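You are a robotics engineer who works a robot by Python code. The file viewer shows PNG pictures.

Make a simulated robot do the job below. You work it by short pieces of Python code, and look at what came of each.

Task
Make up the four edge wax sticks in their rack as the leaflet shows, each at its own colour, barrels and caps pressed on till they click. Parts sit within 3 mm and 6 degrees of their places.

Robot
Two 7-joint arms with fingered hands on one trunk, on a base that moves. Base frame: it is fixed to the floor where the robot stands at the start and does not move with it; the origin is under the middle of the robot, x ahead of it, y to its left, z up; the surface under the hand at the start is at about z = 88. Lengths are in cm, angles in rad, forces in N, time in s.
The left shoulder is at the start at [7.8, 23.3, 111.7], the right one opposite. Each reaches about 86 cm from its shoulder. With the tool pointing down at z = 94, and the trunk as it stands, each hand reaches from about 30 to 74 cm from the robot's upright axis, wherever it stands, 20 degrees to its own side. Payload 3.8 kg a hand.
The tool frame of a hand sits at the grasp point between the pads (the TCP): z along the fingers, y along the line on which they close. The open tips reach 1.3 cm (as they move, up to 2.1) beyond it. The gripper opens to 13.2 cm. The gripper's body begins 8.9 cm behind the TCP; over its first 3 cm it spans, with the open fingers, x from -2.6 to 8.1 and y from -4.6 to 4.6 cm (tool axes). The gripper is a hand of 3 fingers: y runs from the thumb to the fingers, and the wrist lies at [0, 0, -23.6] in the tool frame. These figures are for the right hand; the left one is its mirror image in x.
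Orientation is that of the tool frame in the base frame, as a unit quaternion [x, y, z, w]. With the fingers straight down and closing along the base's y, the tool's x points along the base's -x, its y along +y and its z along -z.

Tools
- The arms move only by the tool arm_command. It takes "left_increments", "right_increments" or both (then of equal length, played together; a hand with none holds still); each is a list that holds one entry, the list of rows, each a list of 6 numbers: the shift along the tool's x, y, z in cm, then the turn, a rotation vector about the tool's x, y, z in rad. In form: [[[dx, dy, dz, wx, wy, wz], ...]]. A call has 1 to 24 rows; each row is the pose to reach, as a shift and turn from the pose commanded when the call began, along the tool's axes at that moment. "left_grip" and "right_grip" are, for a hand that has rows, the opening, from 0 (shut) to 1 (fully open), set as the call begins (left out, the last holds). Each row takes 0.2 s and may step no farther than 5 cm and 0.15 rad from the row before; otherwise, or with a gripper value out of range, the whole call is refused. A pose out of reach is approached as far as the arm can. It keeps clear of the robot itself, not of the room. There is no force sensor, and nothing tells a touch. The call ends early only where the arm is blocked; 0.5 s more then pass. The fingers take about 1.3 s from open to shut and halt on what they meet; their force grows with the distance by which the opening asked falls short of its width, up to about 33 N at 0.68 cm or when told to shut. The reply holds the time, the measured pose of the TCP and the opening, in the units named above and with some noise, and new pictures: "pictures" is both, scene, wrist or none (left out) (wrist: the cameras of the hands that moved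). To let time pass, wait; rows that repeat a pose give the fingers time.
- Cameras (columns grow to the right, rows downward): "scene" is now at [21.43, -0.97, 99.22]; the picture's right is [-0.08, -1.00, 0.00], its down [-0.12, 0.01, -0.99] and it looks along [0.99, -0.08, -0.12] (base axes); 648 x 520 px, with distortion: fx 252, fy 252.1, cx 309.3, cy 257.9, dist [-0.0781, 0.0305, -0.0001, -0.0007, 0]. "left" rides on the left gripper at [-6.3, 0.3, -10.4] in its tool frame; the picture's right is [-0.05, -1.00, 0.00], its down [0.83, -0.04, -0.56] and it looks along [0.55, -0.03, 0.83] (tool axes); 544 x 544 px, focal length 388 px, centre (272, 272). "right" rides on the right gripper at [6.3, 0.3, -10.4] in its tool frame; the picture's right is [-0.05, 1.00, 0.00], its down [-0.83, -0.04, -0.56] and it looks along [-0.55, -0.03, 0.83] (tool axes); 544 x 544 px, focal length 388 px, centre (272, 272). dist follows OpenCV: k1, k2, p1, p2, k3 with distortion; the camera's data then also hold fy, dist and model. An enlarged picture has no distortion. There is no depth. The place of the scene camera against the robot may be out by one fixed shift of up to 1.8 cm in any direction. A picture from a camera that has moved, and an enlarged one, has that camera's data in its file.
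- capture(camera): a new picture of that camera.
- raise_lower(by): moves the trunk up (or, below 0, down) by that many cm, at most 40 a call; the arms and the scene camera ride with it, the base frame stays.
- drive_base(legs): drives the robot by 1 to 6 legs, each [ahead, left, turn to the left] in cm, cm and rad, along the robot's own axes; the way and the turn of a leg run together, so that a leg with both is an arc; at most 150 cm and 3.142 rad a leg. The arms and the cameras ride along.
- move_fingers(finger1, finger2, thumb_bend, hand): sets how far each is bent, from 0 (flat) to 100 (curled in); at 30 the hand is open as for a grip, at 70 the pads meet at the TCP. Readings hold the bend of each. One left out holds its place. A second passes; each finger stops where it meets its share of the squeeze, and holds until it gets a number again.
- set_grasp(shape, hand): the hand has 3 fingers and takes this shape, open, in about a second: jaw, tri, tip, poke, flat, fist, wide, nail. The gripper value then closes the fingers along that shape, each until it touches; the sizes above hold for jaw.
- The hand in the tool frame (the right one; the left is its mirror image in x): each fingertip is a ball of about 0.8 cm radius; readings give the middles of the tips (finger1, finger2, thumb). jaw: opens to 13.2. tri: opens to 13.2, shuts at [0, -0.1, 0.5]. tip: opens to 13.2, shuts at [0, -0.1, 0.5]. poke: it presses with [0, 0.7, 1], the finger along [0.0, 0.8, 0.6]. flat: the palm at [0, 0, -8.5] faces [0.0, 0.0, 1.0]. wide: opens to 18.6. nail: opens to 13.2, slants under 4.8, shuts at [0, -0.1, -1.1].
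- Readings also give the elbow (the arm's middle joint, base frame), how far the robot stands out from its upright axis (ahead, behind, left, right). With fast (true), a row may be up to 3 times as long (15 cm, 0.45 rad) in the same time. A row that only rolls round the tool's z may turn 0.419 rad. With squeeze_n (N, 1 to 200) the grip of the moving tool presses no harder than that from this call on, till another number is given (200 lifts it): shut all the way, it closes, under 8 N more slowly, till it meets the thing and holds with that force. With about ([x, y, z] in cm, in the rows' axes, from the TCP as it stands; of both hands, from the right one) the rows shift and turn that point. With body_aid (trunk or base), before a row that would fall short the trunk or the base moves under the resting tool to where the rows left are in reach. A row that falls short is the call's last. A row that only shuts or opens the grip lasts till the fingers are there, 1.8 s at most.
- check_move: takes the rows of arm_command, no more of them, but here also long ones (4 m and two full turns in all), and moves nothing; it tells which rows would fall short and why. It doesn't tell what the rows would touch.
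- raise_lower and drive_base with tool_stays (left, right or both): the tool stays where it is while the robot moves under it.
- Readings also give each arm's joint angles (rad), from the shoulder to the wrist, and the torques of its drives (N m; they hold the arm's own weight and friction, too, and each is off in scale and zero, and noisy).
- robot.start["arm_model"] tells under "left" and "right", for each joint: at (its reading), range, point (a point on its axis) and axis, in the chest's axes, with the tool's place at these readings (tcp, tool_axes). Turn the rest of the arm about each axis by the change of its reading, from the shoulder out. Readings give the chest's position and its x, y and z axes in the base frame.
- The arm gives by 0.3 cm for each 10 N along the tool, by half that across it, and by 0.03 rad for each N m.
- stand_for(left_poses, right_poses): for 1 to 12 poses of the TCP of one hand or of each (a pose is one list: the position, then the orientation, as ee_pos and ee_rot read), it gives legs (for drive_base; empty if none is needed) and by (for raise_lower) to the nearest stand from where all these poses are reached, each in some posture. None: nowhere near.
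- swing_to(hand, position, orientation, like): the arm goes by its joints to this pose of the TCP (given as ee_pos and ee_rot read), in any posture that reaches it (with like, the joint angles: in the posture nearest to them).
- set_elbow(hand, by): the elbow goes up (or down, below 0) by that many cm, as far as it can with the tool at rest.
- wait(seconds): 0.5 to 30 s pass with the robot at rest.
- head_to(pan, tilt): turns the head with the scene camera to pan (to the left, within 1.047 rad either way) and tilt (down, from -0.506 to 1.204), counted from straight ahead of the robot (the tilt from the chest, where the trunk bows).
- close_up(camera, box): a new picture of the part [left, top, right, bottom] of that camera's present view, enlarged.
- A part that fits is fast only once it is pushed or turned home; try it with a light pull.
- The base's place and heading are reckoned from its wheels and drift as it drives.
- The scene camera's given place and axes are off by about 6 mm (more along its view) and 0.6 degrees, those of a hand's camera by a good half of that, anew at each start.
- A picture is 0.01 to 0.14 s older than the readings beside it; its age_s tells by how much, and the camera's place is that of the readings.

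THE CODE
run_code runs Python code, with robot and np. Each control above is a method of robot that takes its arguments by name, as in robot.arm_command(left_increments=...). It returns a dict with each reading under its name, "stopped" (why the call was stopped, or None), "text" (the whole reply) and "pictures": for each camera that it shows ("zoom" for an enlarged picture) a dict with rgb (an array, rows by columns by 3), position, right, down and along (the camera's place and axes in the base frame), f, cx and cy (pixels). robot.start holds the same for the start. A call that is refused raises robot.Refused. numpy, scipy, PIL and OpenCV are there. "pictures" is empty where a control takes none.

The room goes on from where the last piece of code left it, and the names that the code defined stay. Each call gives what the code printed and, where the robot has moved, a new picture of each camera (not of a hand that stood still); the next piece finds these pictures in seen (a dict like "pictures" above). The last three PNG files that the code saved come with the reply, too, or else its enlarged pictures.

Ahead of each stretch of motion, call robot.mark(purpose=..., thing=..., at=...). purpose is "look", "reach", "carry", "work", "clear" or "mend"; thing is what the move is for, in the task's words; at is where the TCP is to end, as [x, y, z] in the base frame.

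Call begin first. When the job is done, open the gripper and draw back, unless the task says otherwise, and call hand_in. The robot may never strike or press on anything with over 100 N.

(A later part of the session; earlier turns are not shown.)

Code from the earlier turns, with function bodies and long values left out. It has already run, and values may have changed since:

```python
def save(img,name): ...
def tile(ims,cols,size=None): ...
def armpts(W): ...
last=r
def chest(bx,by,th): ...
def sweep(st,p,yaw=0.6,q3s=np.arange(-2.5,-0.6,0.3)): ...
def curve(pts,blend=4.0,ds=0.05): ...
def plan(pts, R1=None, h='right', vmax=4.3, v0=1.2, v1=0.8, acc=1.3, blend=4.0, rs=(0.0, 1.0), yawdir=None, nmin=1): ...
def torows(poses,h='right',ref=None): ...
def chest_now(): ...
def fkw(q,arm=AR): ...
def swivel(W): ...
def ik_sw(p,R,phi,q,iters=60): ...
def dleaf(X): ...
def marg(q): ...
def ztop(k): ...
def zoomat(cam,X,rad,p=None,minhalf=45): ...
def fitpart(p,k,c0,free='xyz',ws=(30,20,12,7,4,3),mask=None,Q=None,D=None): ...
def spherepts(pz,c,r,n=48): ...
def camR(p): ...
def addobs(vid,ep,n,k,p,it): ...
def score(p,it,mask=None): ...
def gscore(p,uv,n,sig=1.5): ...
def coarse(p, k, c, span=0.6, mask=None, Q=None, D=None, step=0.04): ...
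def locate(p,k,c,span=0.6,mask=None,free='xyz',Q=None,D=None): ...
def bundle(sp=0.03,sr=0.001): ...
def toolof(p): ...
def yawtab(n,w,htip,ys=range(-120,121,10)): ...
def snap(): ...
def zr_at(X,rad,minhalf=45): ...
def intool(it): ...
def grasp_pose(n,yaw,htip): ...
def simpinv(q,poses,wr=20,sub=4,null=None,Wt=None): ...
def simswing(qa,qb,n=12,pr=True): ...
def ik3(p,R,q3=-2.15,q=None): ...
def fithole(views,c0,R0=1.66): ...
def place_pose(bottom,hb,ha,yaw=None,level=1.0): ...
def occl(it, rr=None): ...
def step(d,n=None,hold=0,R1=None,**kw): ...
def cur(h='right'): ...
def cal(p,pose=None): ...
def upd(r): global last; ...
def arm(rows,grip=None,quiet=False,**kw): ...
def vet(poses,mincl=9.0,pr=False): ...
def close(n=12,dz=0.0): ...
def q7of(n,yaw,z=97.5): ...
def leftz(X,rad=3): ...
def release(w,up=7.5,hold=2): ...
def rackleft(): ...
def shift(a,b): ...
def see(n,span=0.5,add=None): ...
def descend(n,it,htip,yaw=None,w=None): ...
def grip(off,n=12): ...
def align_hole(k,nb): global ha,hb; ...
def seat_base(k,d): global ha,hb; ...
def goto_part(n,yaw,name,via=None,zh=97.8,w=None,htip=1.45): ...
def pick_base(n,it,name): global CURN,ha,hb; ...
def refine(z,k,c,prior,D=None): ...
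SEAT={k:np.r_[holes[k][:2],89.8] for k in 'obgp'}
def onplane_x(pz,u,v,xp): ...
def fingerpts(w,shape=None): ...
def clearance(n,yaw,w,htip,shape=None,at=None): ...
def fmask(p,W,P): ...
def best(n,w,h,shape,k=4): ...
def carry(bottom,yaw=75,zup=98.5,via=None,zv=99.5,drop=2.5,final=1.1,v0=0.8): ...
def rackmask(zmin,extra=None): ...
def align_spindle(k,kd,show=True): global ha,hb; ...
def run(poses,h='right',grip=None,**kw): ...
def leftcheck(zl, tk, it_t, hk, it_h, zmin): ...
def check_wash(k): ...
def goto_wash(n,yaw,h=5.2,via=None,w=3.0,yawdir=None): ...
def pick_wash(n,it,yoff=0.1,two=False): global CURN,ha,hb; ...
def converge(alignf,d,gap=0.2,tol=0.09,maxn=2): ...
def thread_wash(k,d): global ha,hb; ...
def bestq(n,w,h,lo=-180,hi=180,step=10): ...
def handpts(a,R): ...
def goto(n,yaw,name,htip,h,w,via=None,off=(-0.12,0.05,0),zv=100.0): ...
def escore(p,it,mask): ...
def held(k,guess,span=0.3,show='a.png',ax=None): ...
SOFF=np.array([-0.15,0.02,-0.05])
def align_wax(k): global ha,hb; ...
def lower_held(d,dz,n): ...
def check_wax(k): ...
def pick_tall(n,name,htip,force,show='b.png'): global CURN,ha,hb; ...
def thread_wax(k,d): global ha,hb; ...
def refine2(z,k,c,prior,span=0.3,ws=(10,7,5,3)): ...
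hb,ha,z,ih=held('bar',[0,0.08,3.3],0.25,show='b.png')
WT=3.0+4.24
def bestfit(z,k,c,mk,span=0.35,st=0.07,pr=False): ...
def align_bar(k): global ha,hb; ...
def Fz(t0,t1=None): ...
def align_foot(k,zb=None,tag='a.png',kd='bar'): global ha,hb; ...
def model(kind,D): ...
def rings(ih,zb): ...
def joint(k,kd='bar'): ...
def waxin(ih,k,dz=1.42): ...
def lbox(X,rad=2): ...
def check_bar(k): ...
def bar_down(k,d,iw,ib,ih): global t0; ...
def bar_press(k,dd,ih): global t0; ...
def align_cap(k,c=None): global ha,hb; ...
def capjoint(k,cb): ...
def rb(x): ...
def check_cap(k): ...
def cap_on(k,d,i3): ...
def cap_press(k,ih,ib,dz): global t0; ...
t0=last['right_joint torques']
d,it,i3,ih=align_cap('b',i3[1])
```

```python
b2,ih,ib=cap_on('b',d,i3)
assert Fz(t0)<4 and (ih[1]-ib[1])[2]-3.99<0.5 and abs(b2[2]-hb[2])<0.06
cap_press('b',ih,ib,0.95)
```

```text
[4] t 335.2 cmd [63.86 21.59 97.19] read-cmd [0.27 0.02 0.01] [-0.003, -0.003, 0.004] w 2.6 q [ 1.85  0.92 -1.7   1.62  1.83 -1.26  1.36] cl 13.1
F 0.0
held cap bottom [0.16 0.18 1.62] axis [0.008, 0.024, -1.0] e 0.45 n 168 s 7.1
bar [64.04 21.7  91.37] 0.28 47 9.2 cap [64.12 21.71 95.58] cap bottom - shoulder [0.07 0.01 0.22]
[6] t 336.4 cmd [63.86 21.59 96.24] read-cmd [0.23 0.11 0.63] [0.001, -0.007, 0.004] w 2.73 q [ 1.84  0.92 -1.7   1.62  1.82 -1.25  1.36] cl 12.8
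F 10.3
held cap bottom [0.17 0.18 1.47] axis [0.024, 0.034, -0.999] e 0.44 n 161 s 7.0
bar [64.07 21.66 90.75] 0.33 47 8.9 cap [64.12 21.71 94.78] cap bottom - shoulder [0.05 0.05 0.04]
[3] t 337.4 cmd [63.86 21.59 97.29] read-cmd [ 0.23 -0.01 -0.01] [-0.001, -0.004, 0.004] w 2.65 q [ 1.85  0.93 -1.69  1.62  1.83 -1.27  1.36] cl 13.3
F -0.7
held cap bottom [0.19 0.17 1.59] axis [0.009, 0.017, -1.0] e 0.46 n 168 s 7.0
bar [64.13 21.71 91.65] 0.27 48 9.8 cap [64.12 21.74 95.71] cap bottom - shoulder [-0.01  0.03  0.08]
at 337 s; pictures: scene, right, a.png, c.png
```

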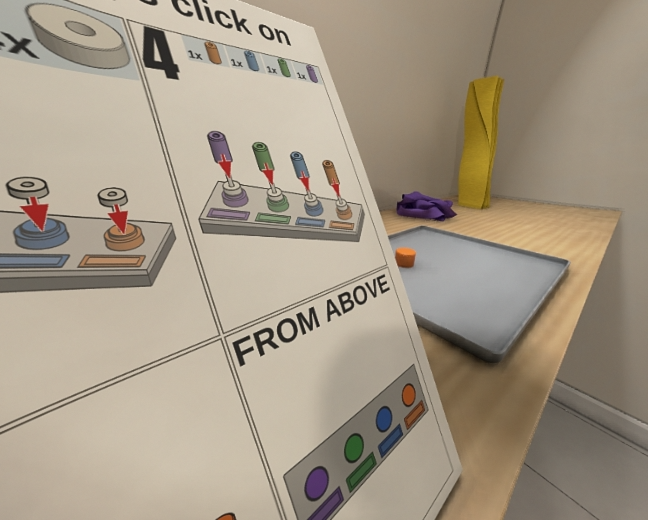

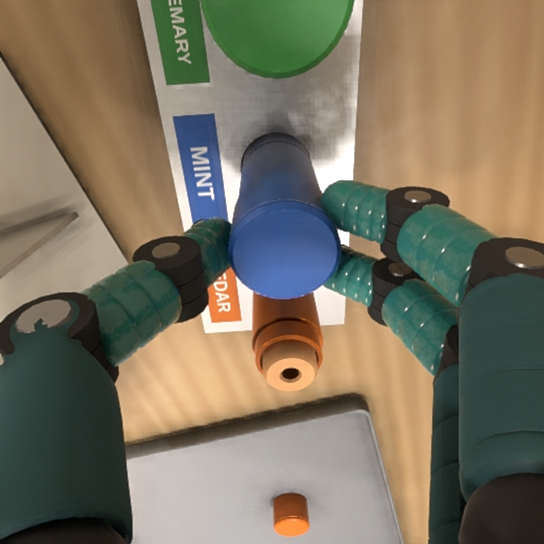

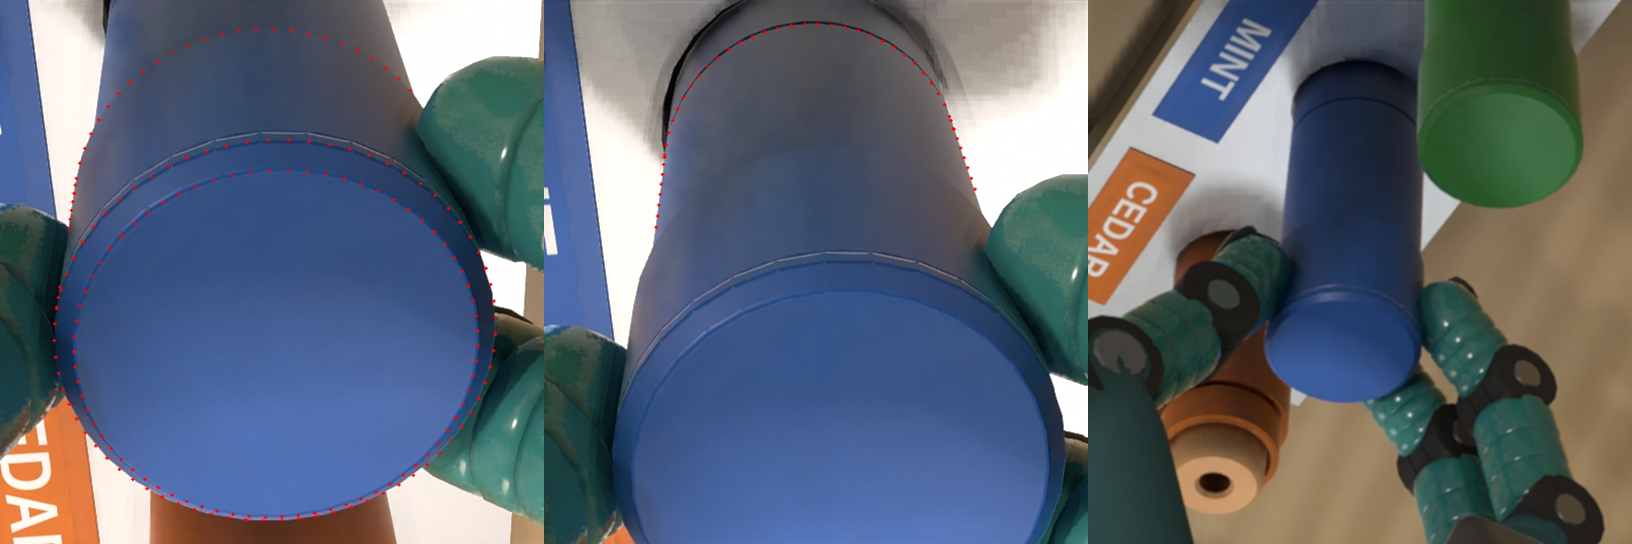

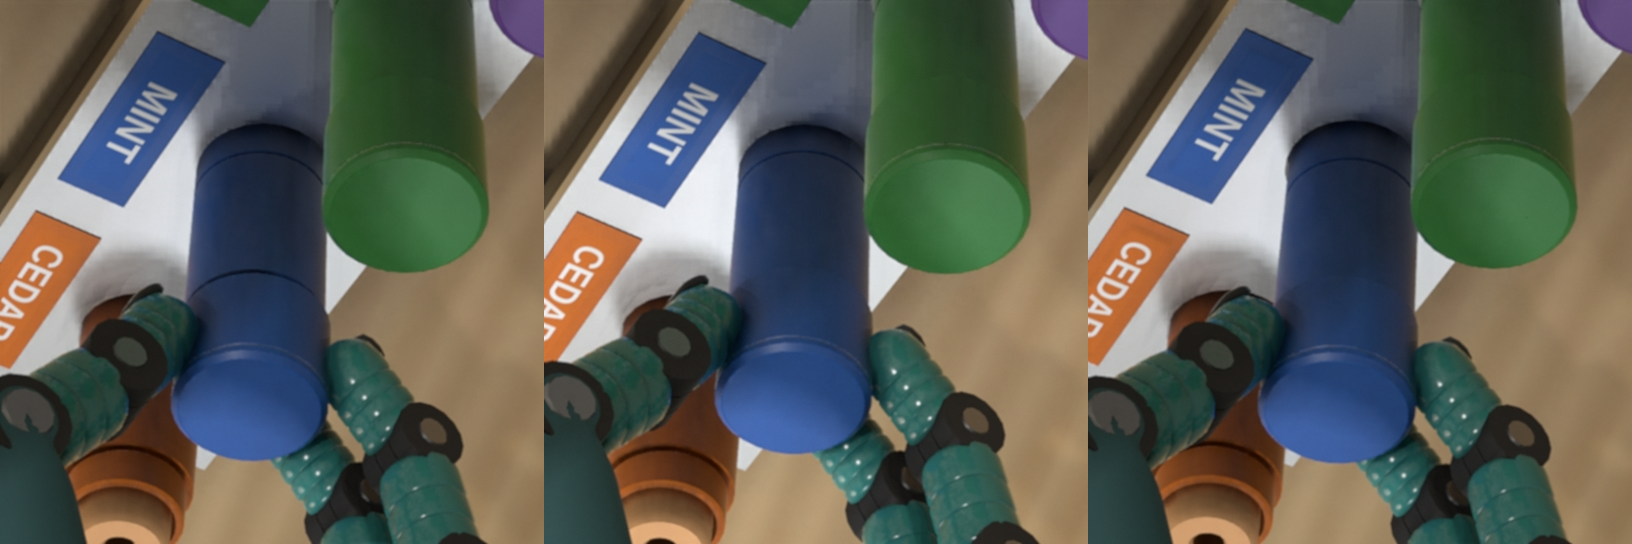

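```python
step([0,0,-0.40],2);print('F',Fz(t0))
release(4.4,4.4);it=check_cap('b');assert it[1][2]<95.65
goto('cap_o',-105,'orange cap',1.3,4.0,4.4,via=[[61.0,5,101.2]],off=(-0.15,0.08,0))
pick_tall('cap_o','orange cap',1.3,26,show='d.png')
```

```text
[2] t 338.0 cmd [63.86 21.59 96.89] read-cmd [0.2  0.01 0.18] [-0.001, -0.004, 0.004] w 2.65 q [ 1.84  0.92 -1.7   1.62  1.82 -1.26  1.36] cl 13.0
F 0.2
[5] t 340.2 cmd [ 63.86  21.59 101.29] read-cmd [ 0.16  0.08 -0.  ] [-0.001, -0.004, 0.005] w 4.42 q [ 1.9   0.95 -1.65  1.61  1.87 -1.34  1.34] cl 15.6
cap on b [64.21 21.71 95.34] 0.52 188
bar [64.18 21.68 91.31] 0.22 44 rel [0.03 0.03 0.04]
[11] t 342.8 cmd [ 55.25 -11.37  94.2 ] read-cmd [0.3  0.1  0.07] [-0.002, 0.003, 0.005] w 4.42 q [ 1.61  1.74 -1.75  1.85  1.77 -1.21  0.72] cl 26.1
cap_o [ 55.41 -11.45  88.47] d [-0.07  0.02  0.02] e 0.58 n 205
[4] t 343.9 cmd [ 55.33 -11.43  90.22] read-cmd [ 0.35 -0.04 -0.02] [-0.003, 0.003, 0.005] w 4.42 q [ 1.55  1.67 -1.82  1.81  1.75 -1.09  0.73] cl 26.1
in tool [-0.   -0.06  1.75] e 0.43 n 197
closed t 345.3 w 2.66 [[1.25, 2.09, 0.52], [-1.23, 2.23, 0.55], [-0.01, -1.89, 0.27]]
held cap bottom [-0.06  0.2   1.68] axis [0.011, 0.037, -0.999] e 0.34 n 167 s 8.1
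at 345 s; pictures: scene, right, b.png, d.png
```

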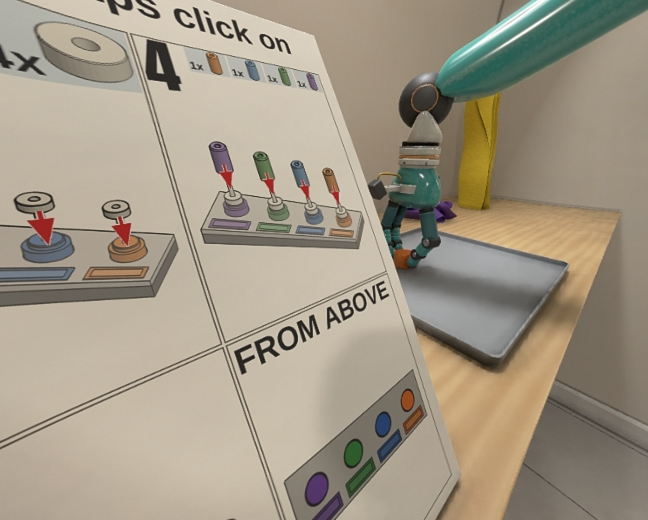

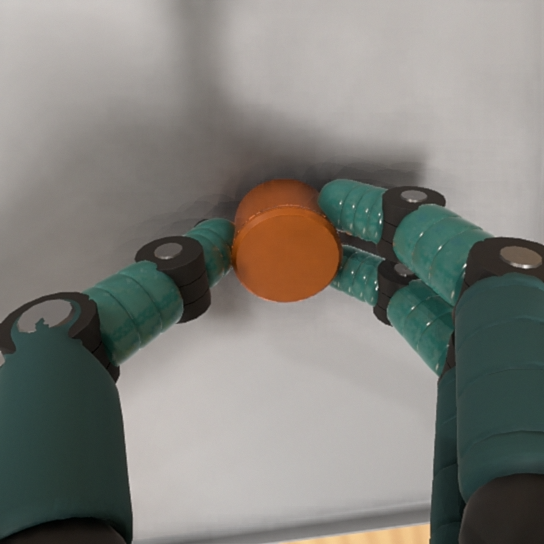

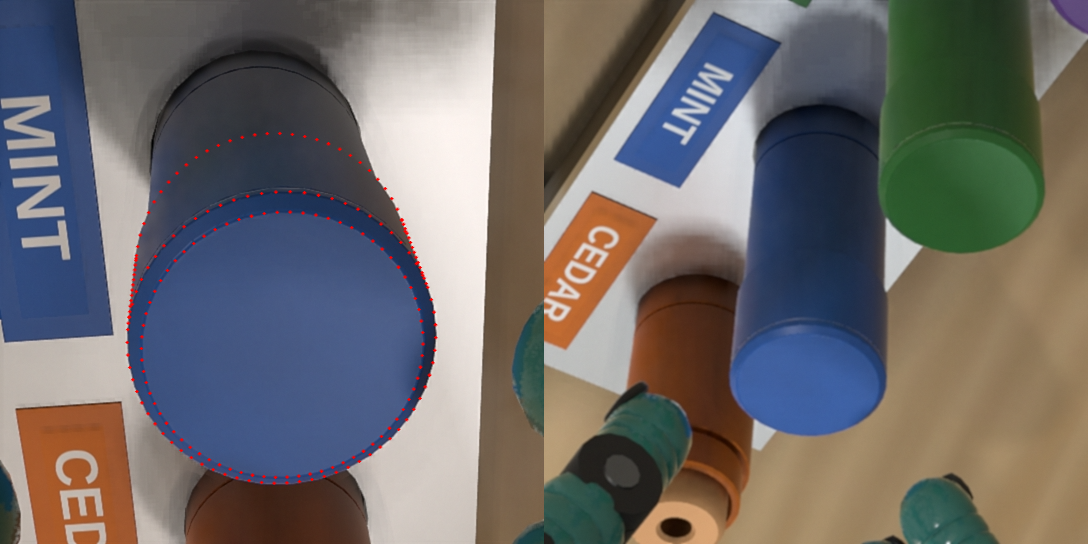

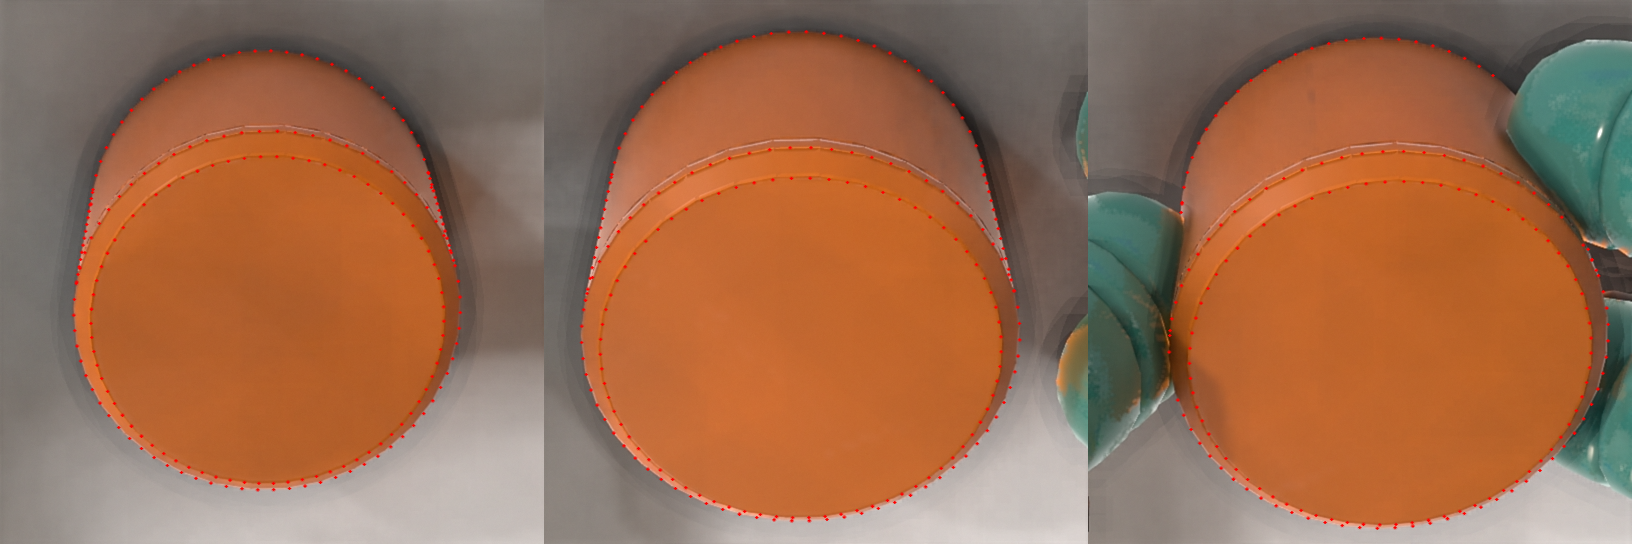

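```python
carry(SEAT['o']+SOFF+[0,0.07,WT+0.6],yaw=-105,zup=97.5,via=[[60.0,2,101.6]],drop=2.0,final=2.3)
d,it,i3,ih=align_cap('o')
```

```text
[12] t 348.0 cmd [62.38 15.59 99.26] read-cmd [ 0.41 -0.    0.01] [0.002, 0.002, 0.007] w 2.67 q [ 1.86  1.11 -1.7   1.75  1.83 -1.28  1.3 ] cl 14.1
held cap bottom [-0.05  0.2   1.68] axis [0.008, 0.031, -0.999] e 0.49 n 173 s 7.7
[(2.3, [62.31, 15.13]), (2.6, [62.31, 15.23]), (2.4, [62.35, 15.32]), (2.4, [62.35, 15.33]), (2.7, [62.38, 15.41]), (3.7, [62.39, 15.56]), (9.5, [62.42, 15.61]), (9.5, [62.42, 15.61]), (9.5, [62.42, 15.61]), (3.1, [62.47, 15.73]), (2.8, [62.5, 15.8])]
bar xy [62.42 15.61 91.32] 0.39 200 9.5
bar xyz [62.42 15.6  91.31] 0.38 199 9.5
held [62.63 15.49 97.59] [-0.007, -0.001, 1.0] delta to shoulder [-0.21  0.12 -2.3 ] (xy fit) [-0.21  0.12 -2.28]
at 348 s; pictures: scene, right, a.png
```

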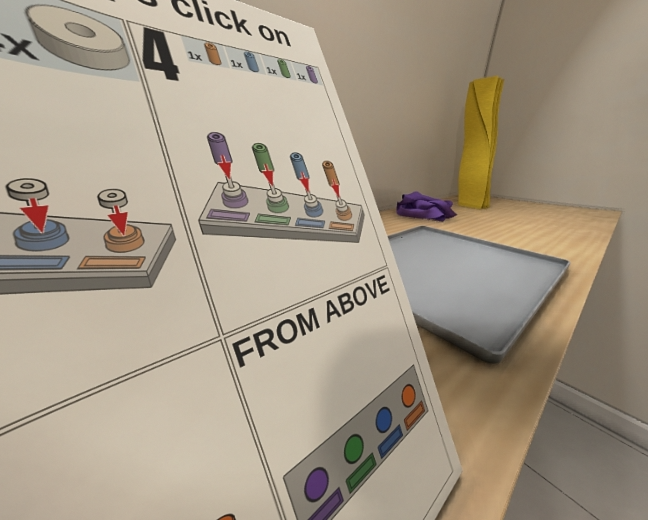

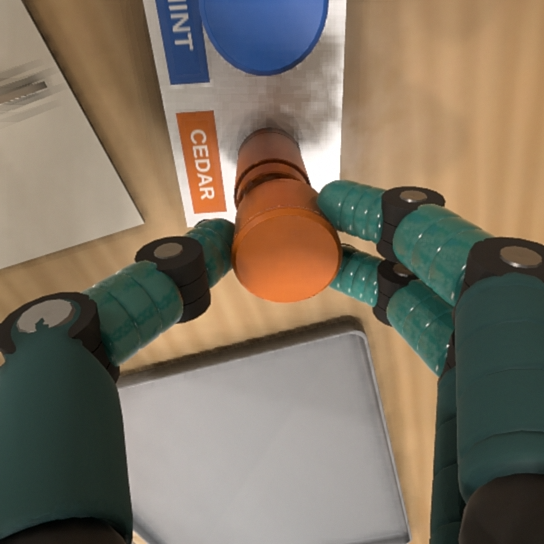

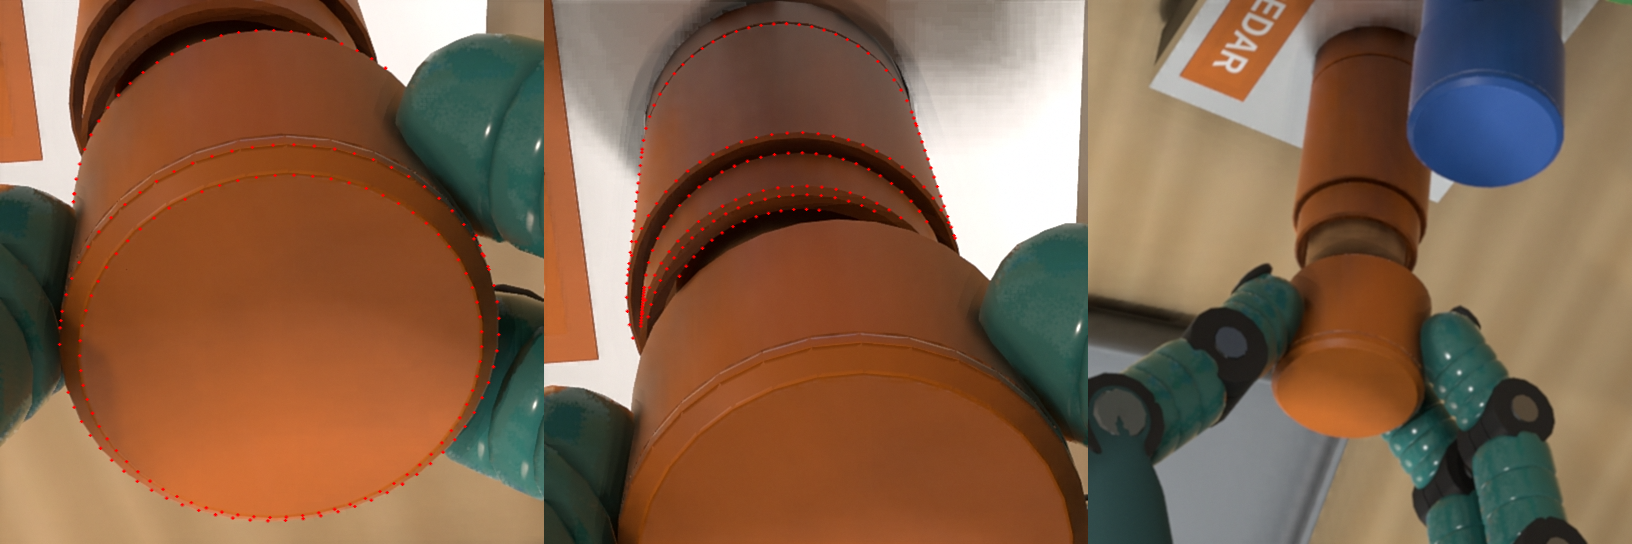

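```python
lower_held(d*0.7,d[2]+0.98+0.3,3);t0=last['right_joint torques']
d,it,i3,ih=align_cap('o',i3[1])
```

```text
[3] t 349.0 cmd [62.25 15.67 98.25] read-cmd [ 0.23 -0.04  0.1 ] [-0.004, 0.0, 0.006] w 2.67 q [ 1.84  1.1  -1.7   1.76  1.81 -1.27  1.31] cl 13.3
held cap bottom [-0.06  0.2   1.68] axis [0.009, 0.03, -1.0] e 0.52 n 170 s 6.9
[(3.0, [62.42, 15.38]), (3.2, [62.42, 15.38]), (3.8, [62.44, 15.43]), (3.8, [62.44, 15.43]), (4.2, [62.51, 15.56]), (9.5, [62.53, 15.61]), (9.5, [62.53, 15.61]), (3.1, [62.59, 15.73]), (3.0, [62.59, 15.73]), (2.3, [62.6, 15.86]), (2.3, [62.64, 15.91])]
bar xy [62.53 15.61 91.31] 0.44 106 9.5
bar xyz [62.53 15.62 91.34] 0.42 105 9.7
held [62.48 15.57 96.58] [-0.001, 0.001, 1.0] delta to shoulder [ 0.05  0.05 -1.25] (xy fit) [ 0.05  0.04 -1.28]
at 349 s; pictures: scene, right, a.png
```

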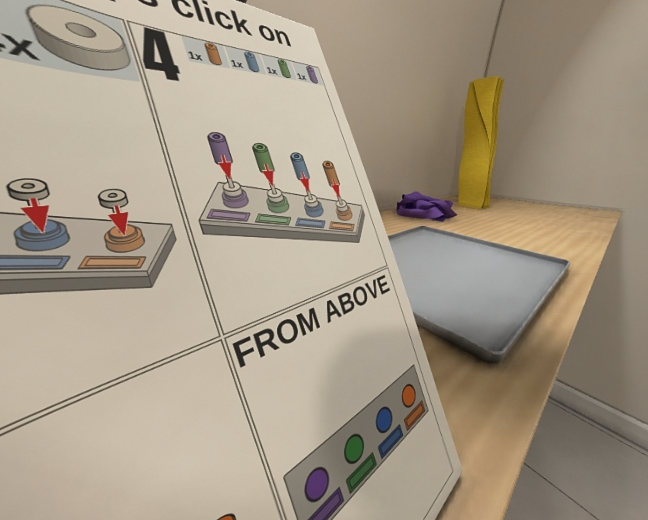

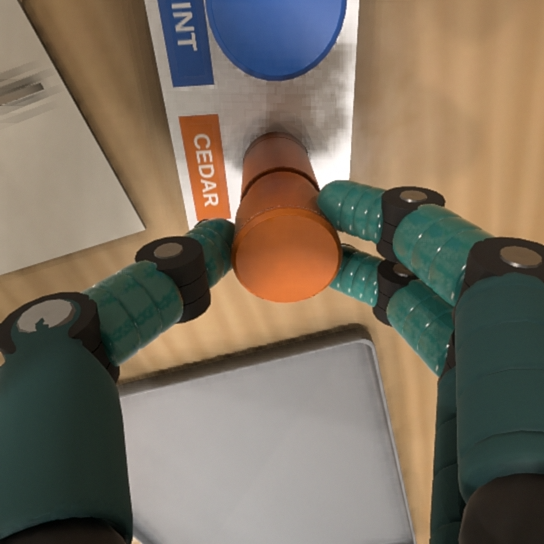

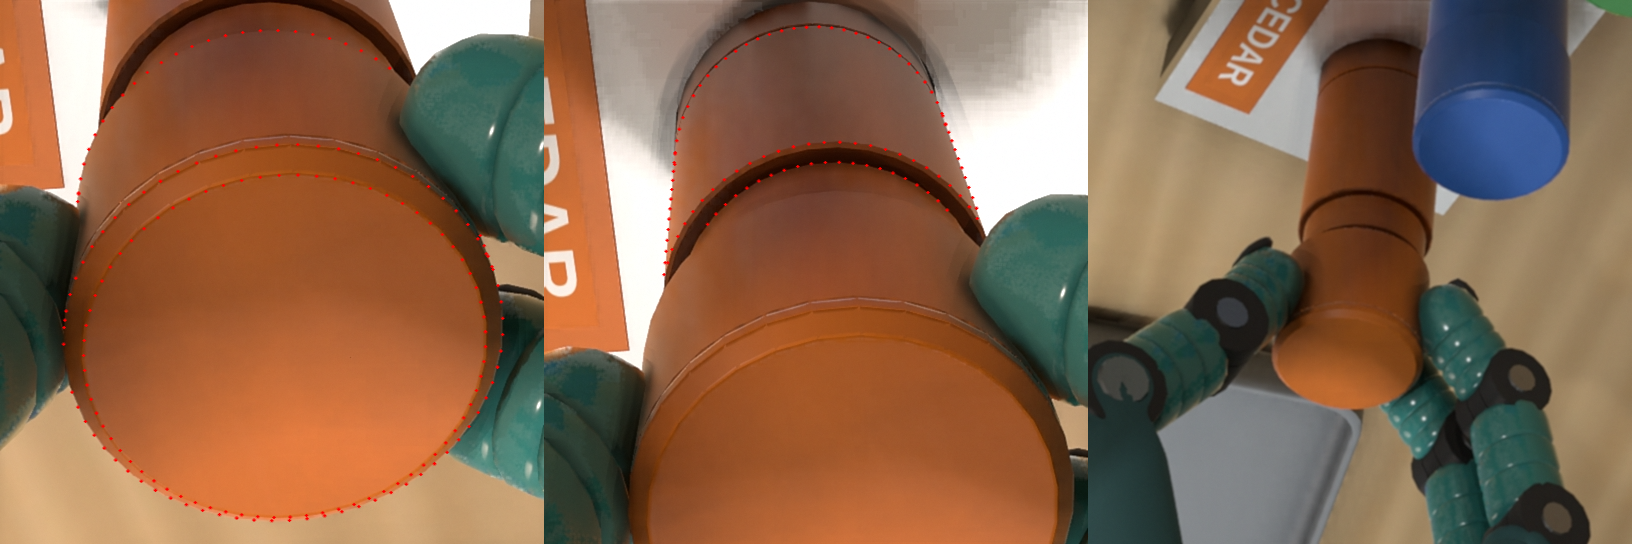

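```python
b2,ih,ib=cap_on('o',d,i3)
assert Fz(t0)<4 and (ih[1]-ib[1])[2]-3.99<0.5 and abs(b2[2]-hb[2])<0.06
cap_press('o',ih,ib,0.96)
```

```text
[4] t 350.1 cmd [62.28 15.71 97.18] read-cmd [0.25 0.07 0.09] [-0.005, -0.001, 0.006] w 2.67 q [ 1.83  1.09 -1.71  1.75  1.8  -1.26  1.32] cl 12.8
F -0.2
held cap bottom [-0.05  0.19  1.68] axis [0.006, 0.027, -1.0] e 0.56 n 161 s 6.8
bar [62.49 15.56 91.22] 0.31 50 9.9 cap [62.51 15.6  95.51] cap bottom - shoulder [0.02 0.05 0.29]
[6] t 351.4 cmd [62.28 15.71 96.22] read-cmd [0.32 0.03 0.78] [-0.001, -0.008, 0.006] w 2.72 q [ 1.81  1.09 -1.71  1.75  1.78 -1.25  1.32] cl 12.4
F 13.0
held cap bottom [-0.08  0.18  1.55] axis [0.025, 0.032, -0.999] e 0.52 n 158 s 6.8
bar [62.46 15.5  90.51] 0.28 49 10.5 cap [62.49 15.58 94.67] cap bottom - shoulder [0.03 0.08 0.17]
[3] t 352.5 cmd [62.28 15.71 97.27] read-cmd [ 0.34 -0.02  0.03] [-0.004, -0.001, 0.005] w 2.71 q [ 1.82  1.1  -1.7   1.76  1.79 -1.26  1.32] cl 12.6
F -0.2
held cap bottom [-0.06  0.18  1.66] axis [0.009, 0.019, -1.0] e 0.54 n 158 s 6.7
bar [62.53 15.58 91.51] 0.3 48 9.3 cap [62.5  15.61 95.61] cap bottom - shoulder [-0.04  0.03  0.12]
at 352 s; pictures: scene, right, a.png, c.png
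```

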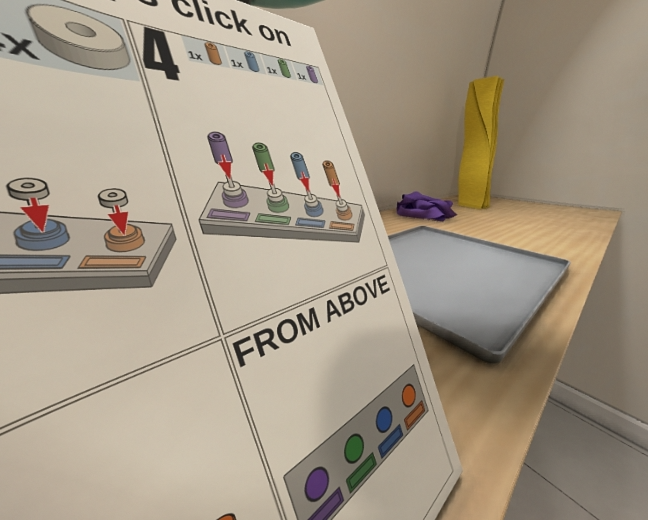

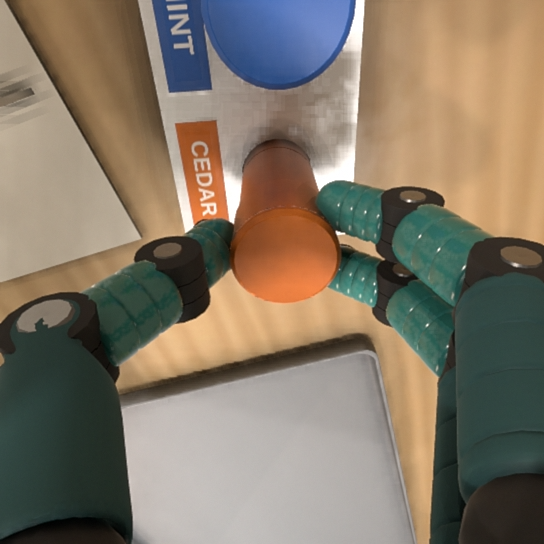

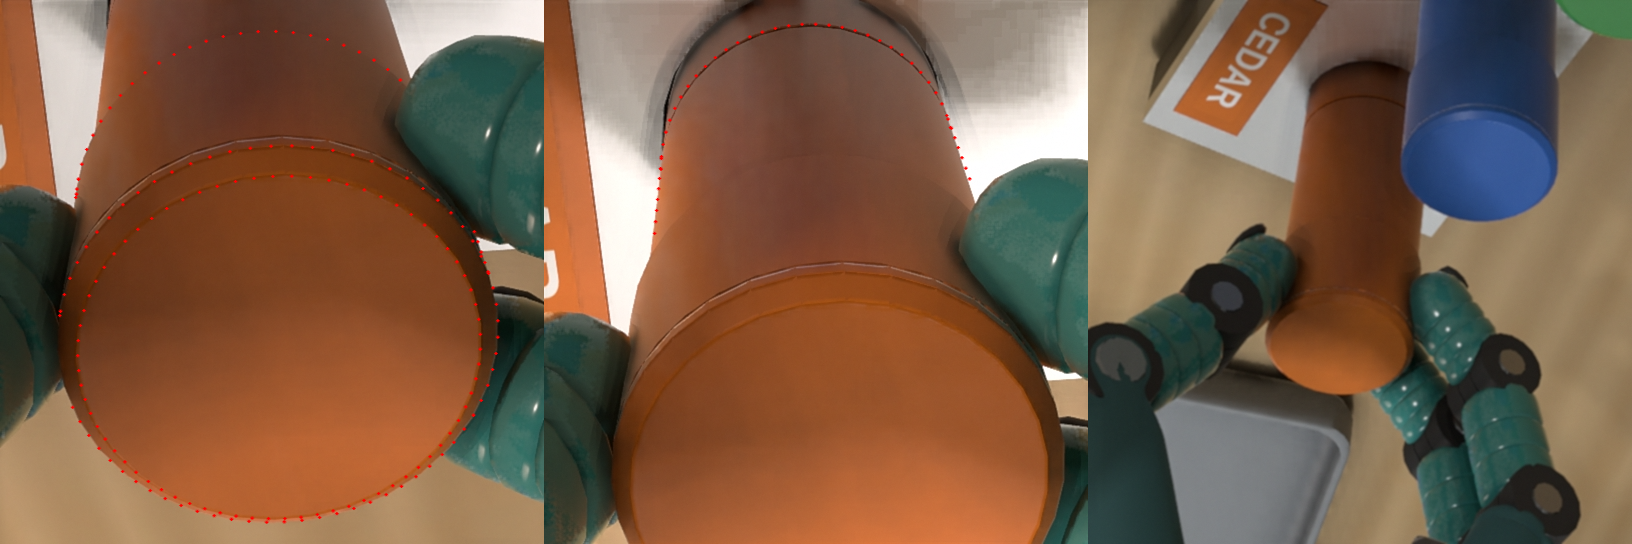

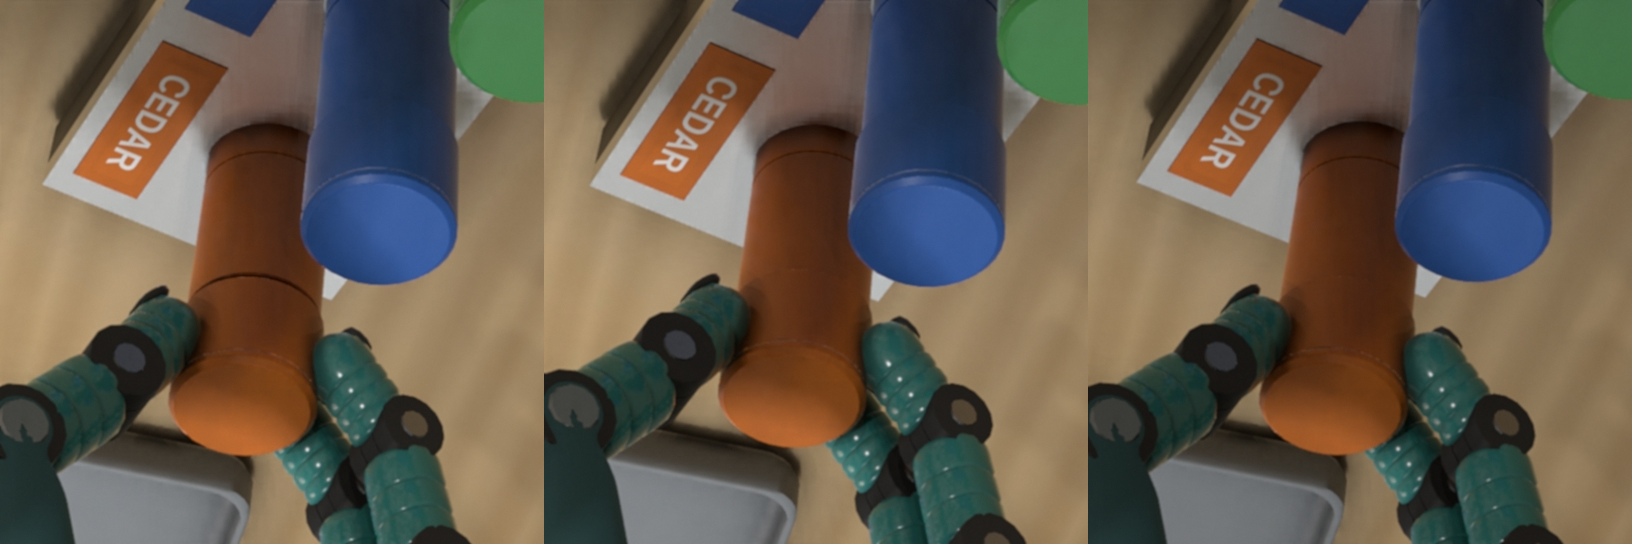

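```python
step([0,0,-0.38],2);print('F',Fz(t0))
release(4.4,4.4);it=check_cap('o');assert it[1][2]<95.65
g=np.array([56.,-8.,108.]);robot.mark(purpose='clear',thing='edge wax sticks',at=[float(v) for v in g])
p0=cur()[0]
run(plan([p0+[0,-1.5,4],g],cur()[1],blend=[4],v0=1.6,v1=1.0),grip=1.0)
save(tile([leftz((SEAT['b']+SEAT['g'])/2+[0,0,4],11)['rgb'],robot.capture(camera='left')['pictures']['left']['rgb']],2),'a.png')
save(tile([leftz(SEAT[k]+[0,0,4],2)['rgb'] for k in 'obgp'],4,450),'c.png')
```

```text
[2] t 353.3 cmd [62.28 15.71 96.89] read-cmd [0.17 0.01 0.12] [-0.004, -0.004, 0.005] w 2.71 q [ 1.82  1.1  -1.7   1.76  1.79 -1.25  1.32] cl 12.5
F 3.9
[5] t 355.6 cmd [ 62.28  15.71 101.29] read-cmd [ 0.16  0.03 -0.  ] [-0.005, -0.001, 0.005] w 4.42 q [ 1.89  1.12 -1.68  1.75  1.85 -1.33  1.3 ] cl 15.2
cap on o [62.62 15.53 95.45] 0.4 188
bar [62.6  15.52 91.39] 0.24 45 rel [0.02 0.02 0.08]
[9] t 357.8 cmd [ 56.  -8. 108.] read-cmd [0.34 0.   0.02] [-0.003, -0.001, 0.006] w 13.11 q [ 1.87  1.75 -1.62  1.84  1.88 -1.54  0.79] cl 28.5
at 358 s; pictures: scene, right, b.png, a.png, c.png
```

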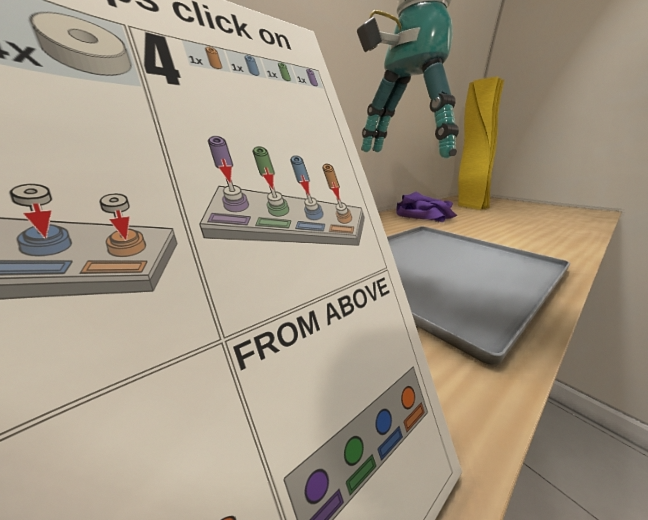

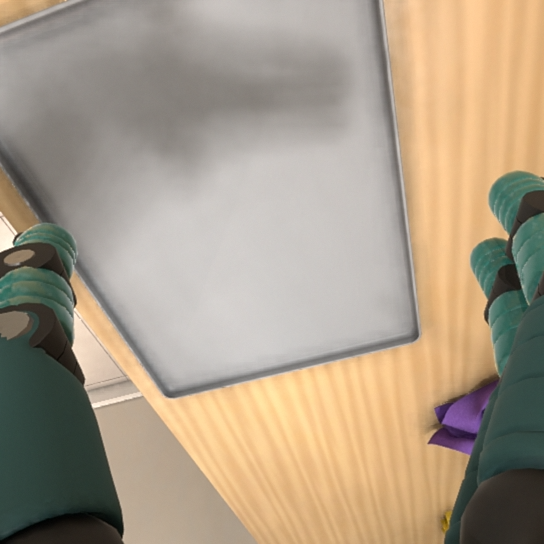

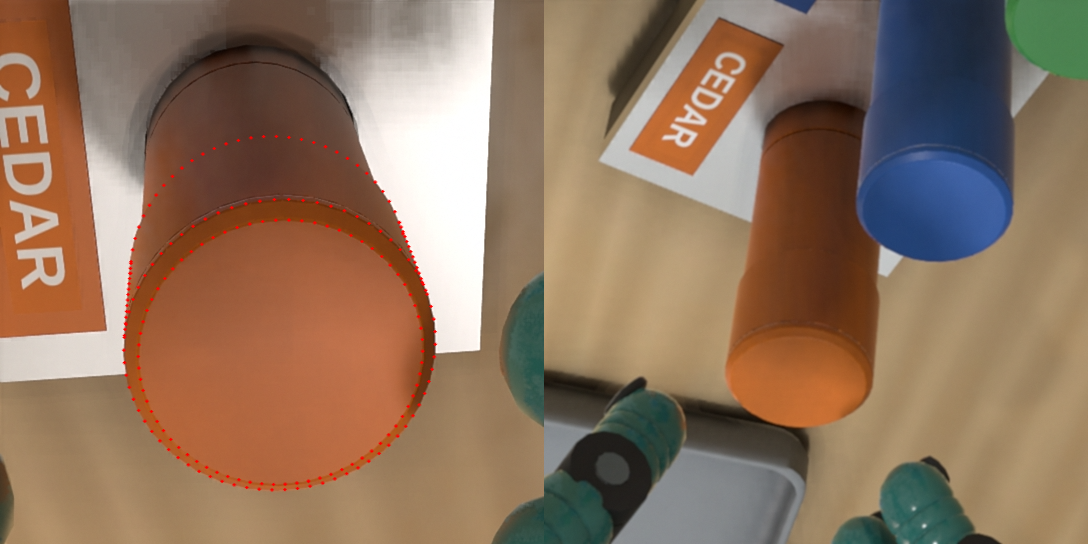

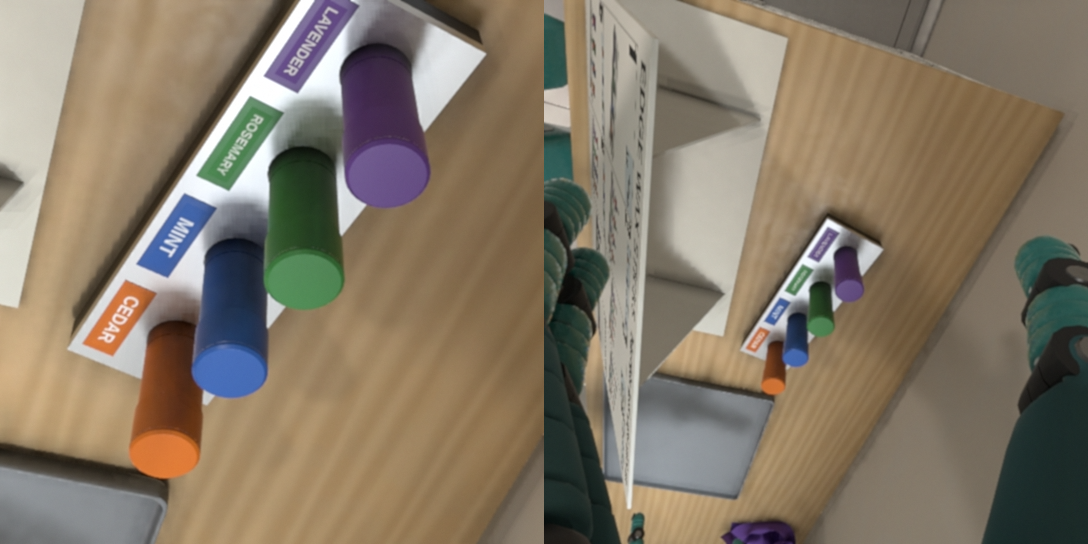

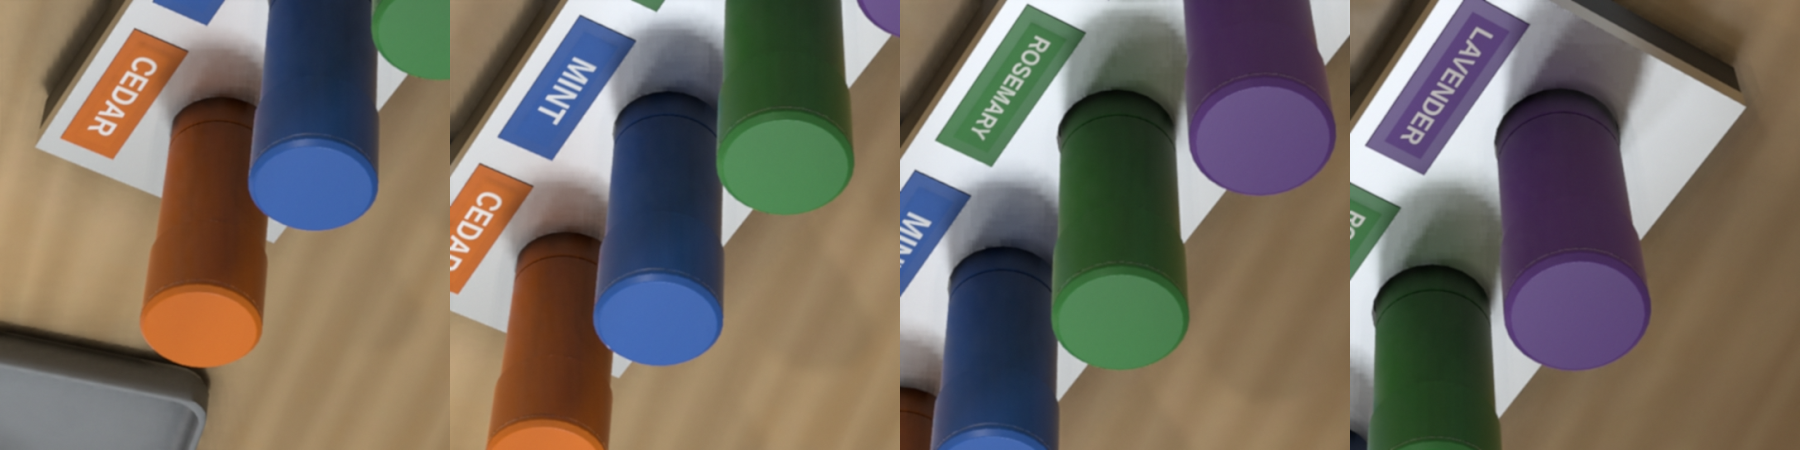

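Request:
hand_in()

```text
Handed in.
```

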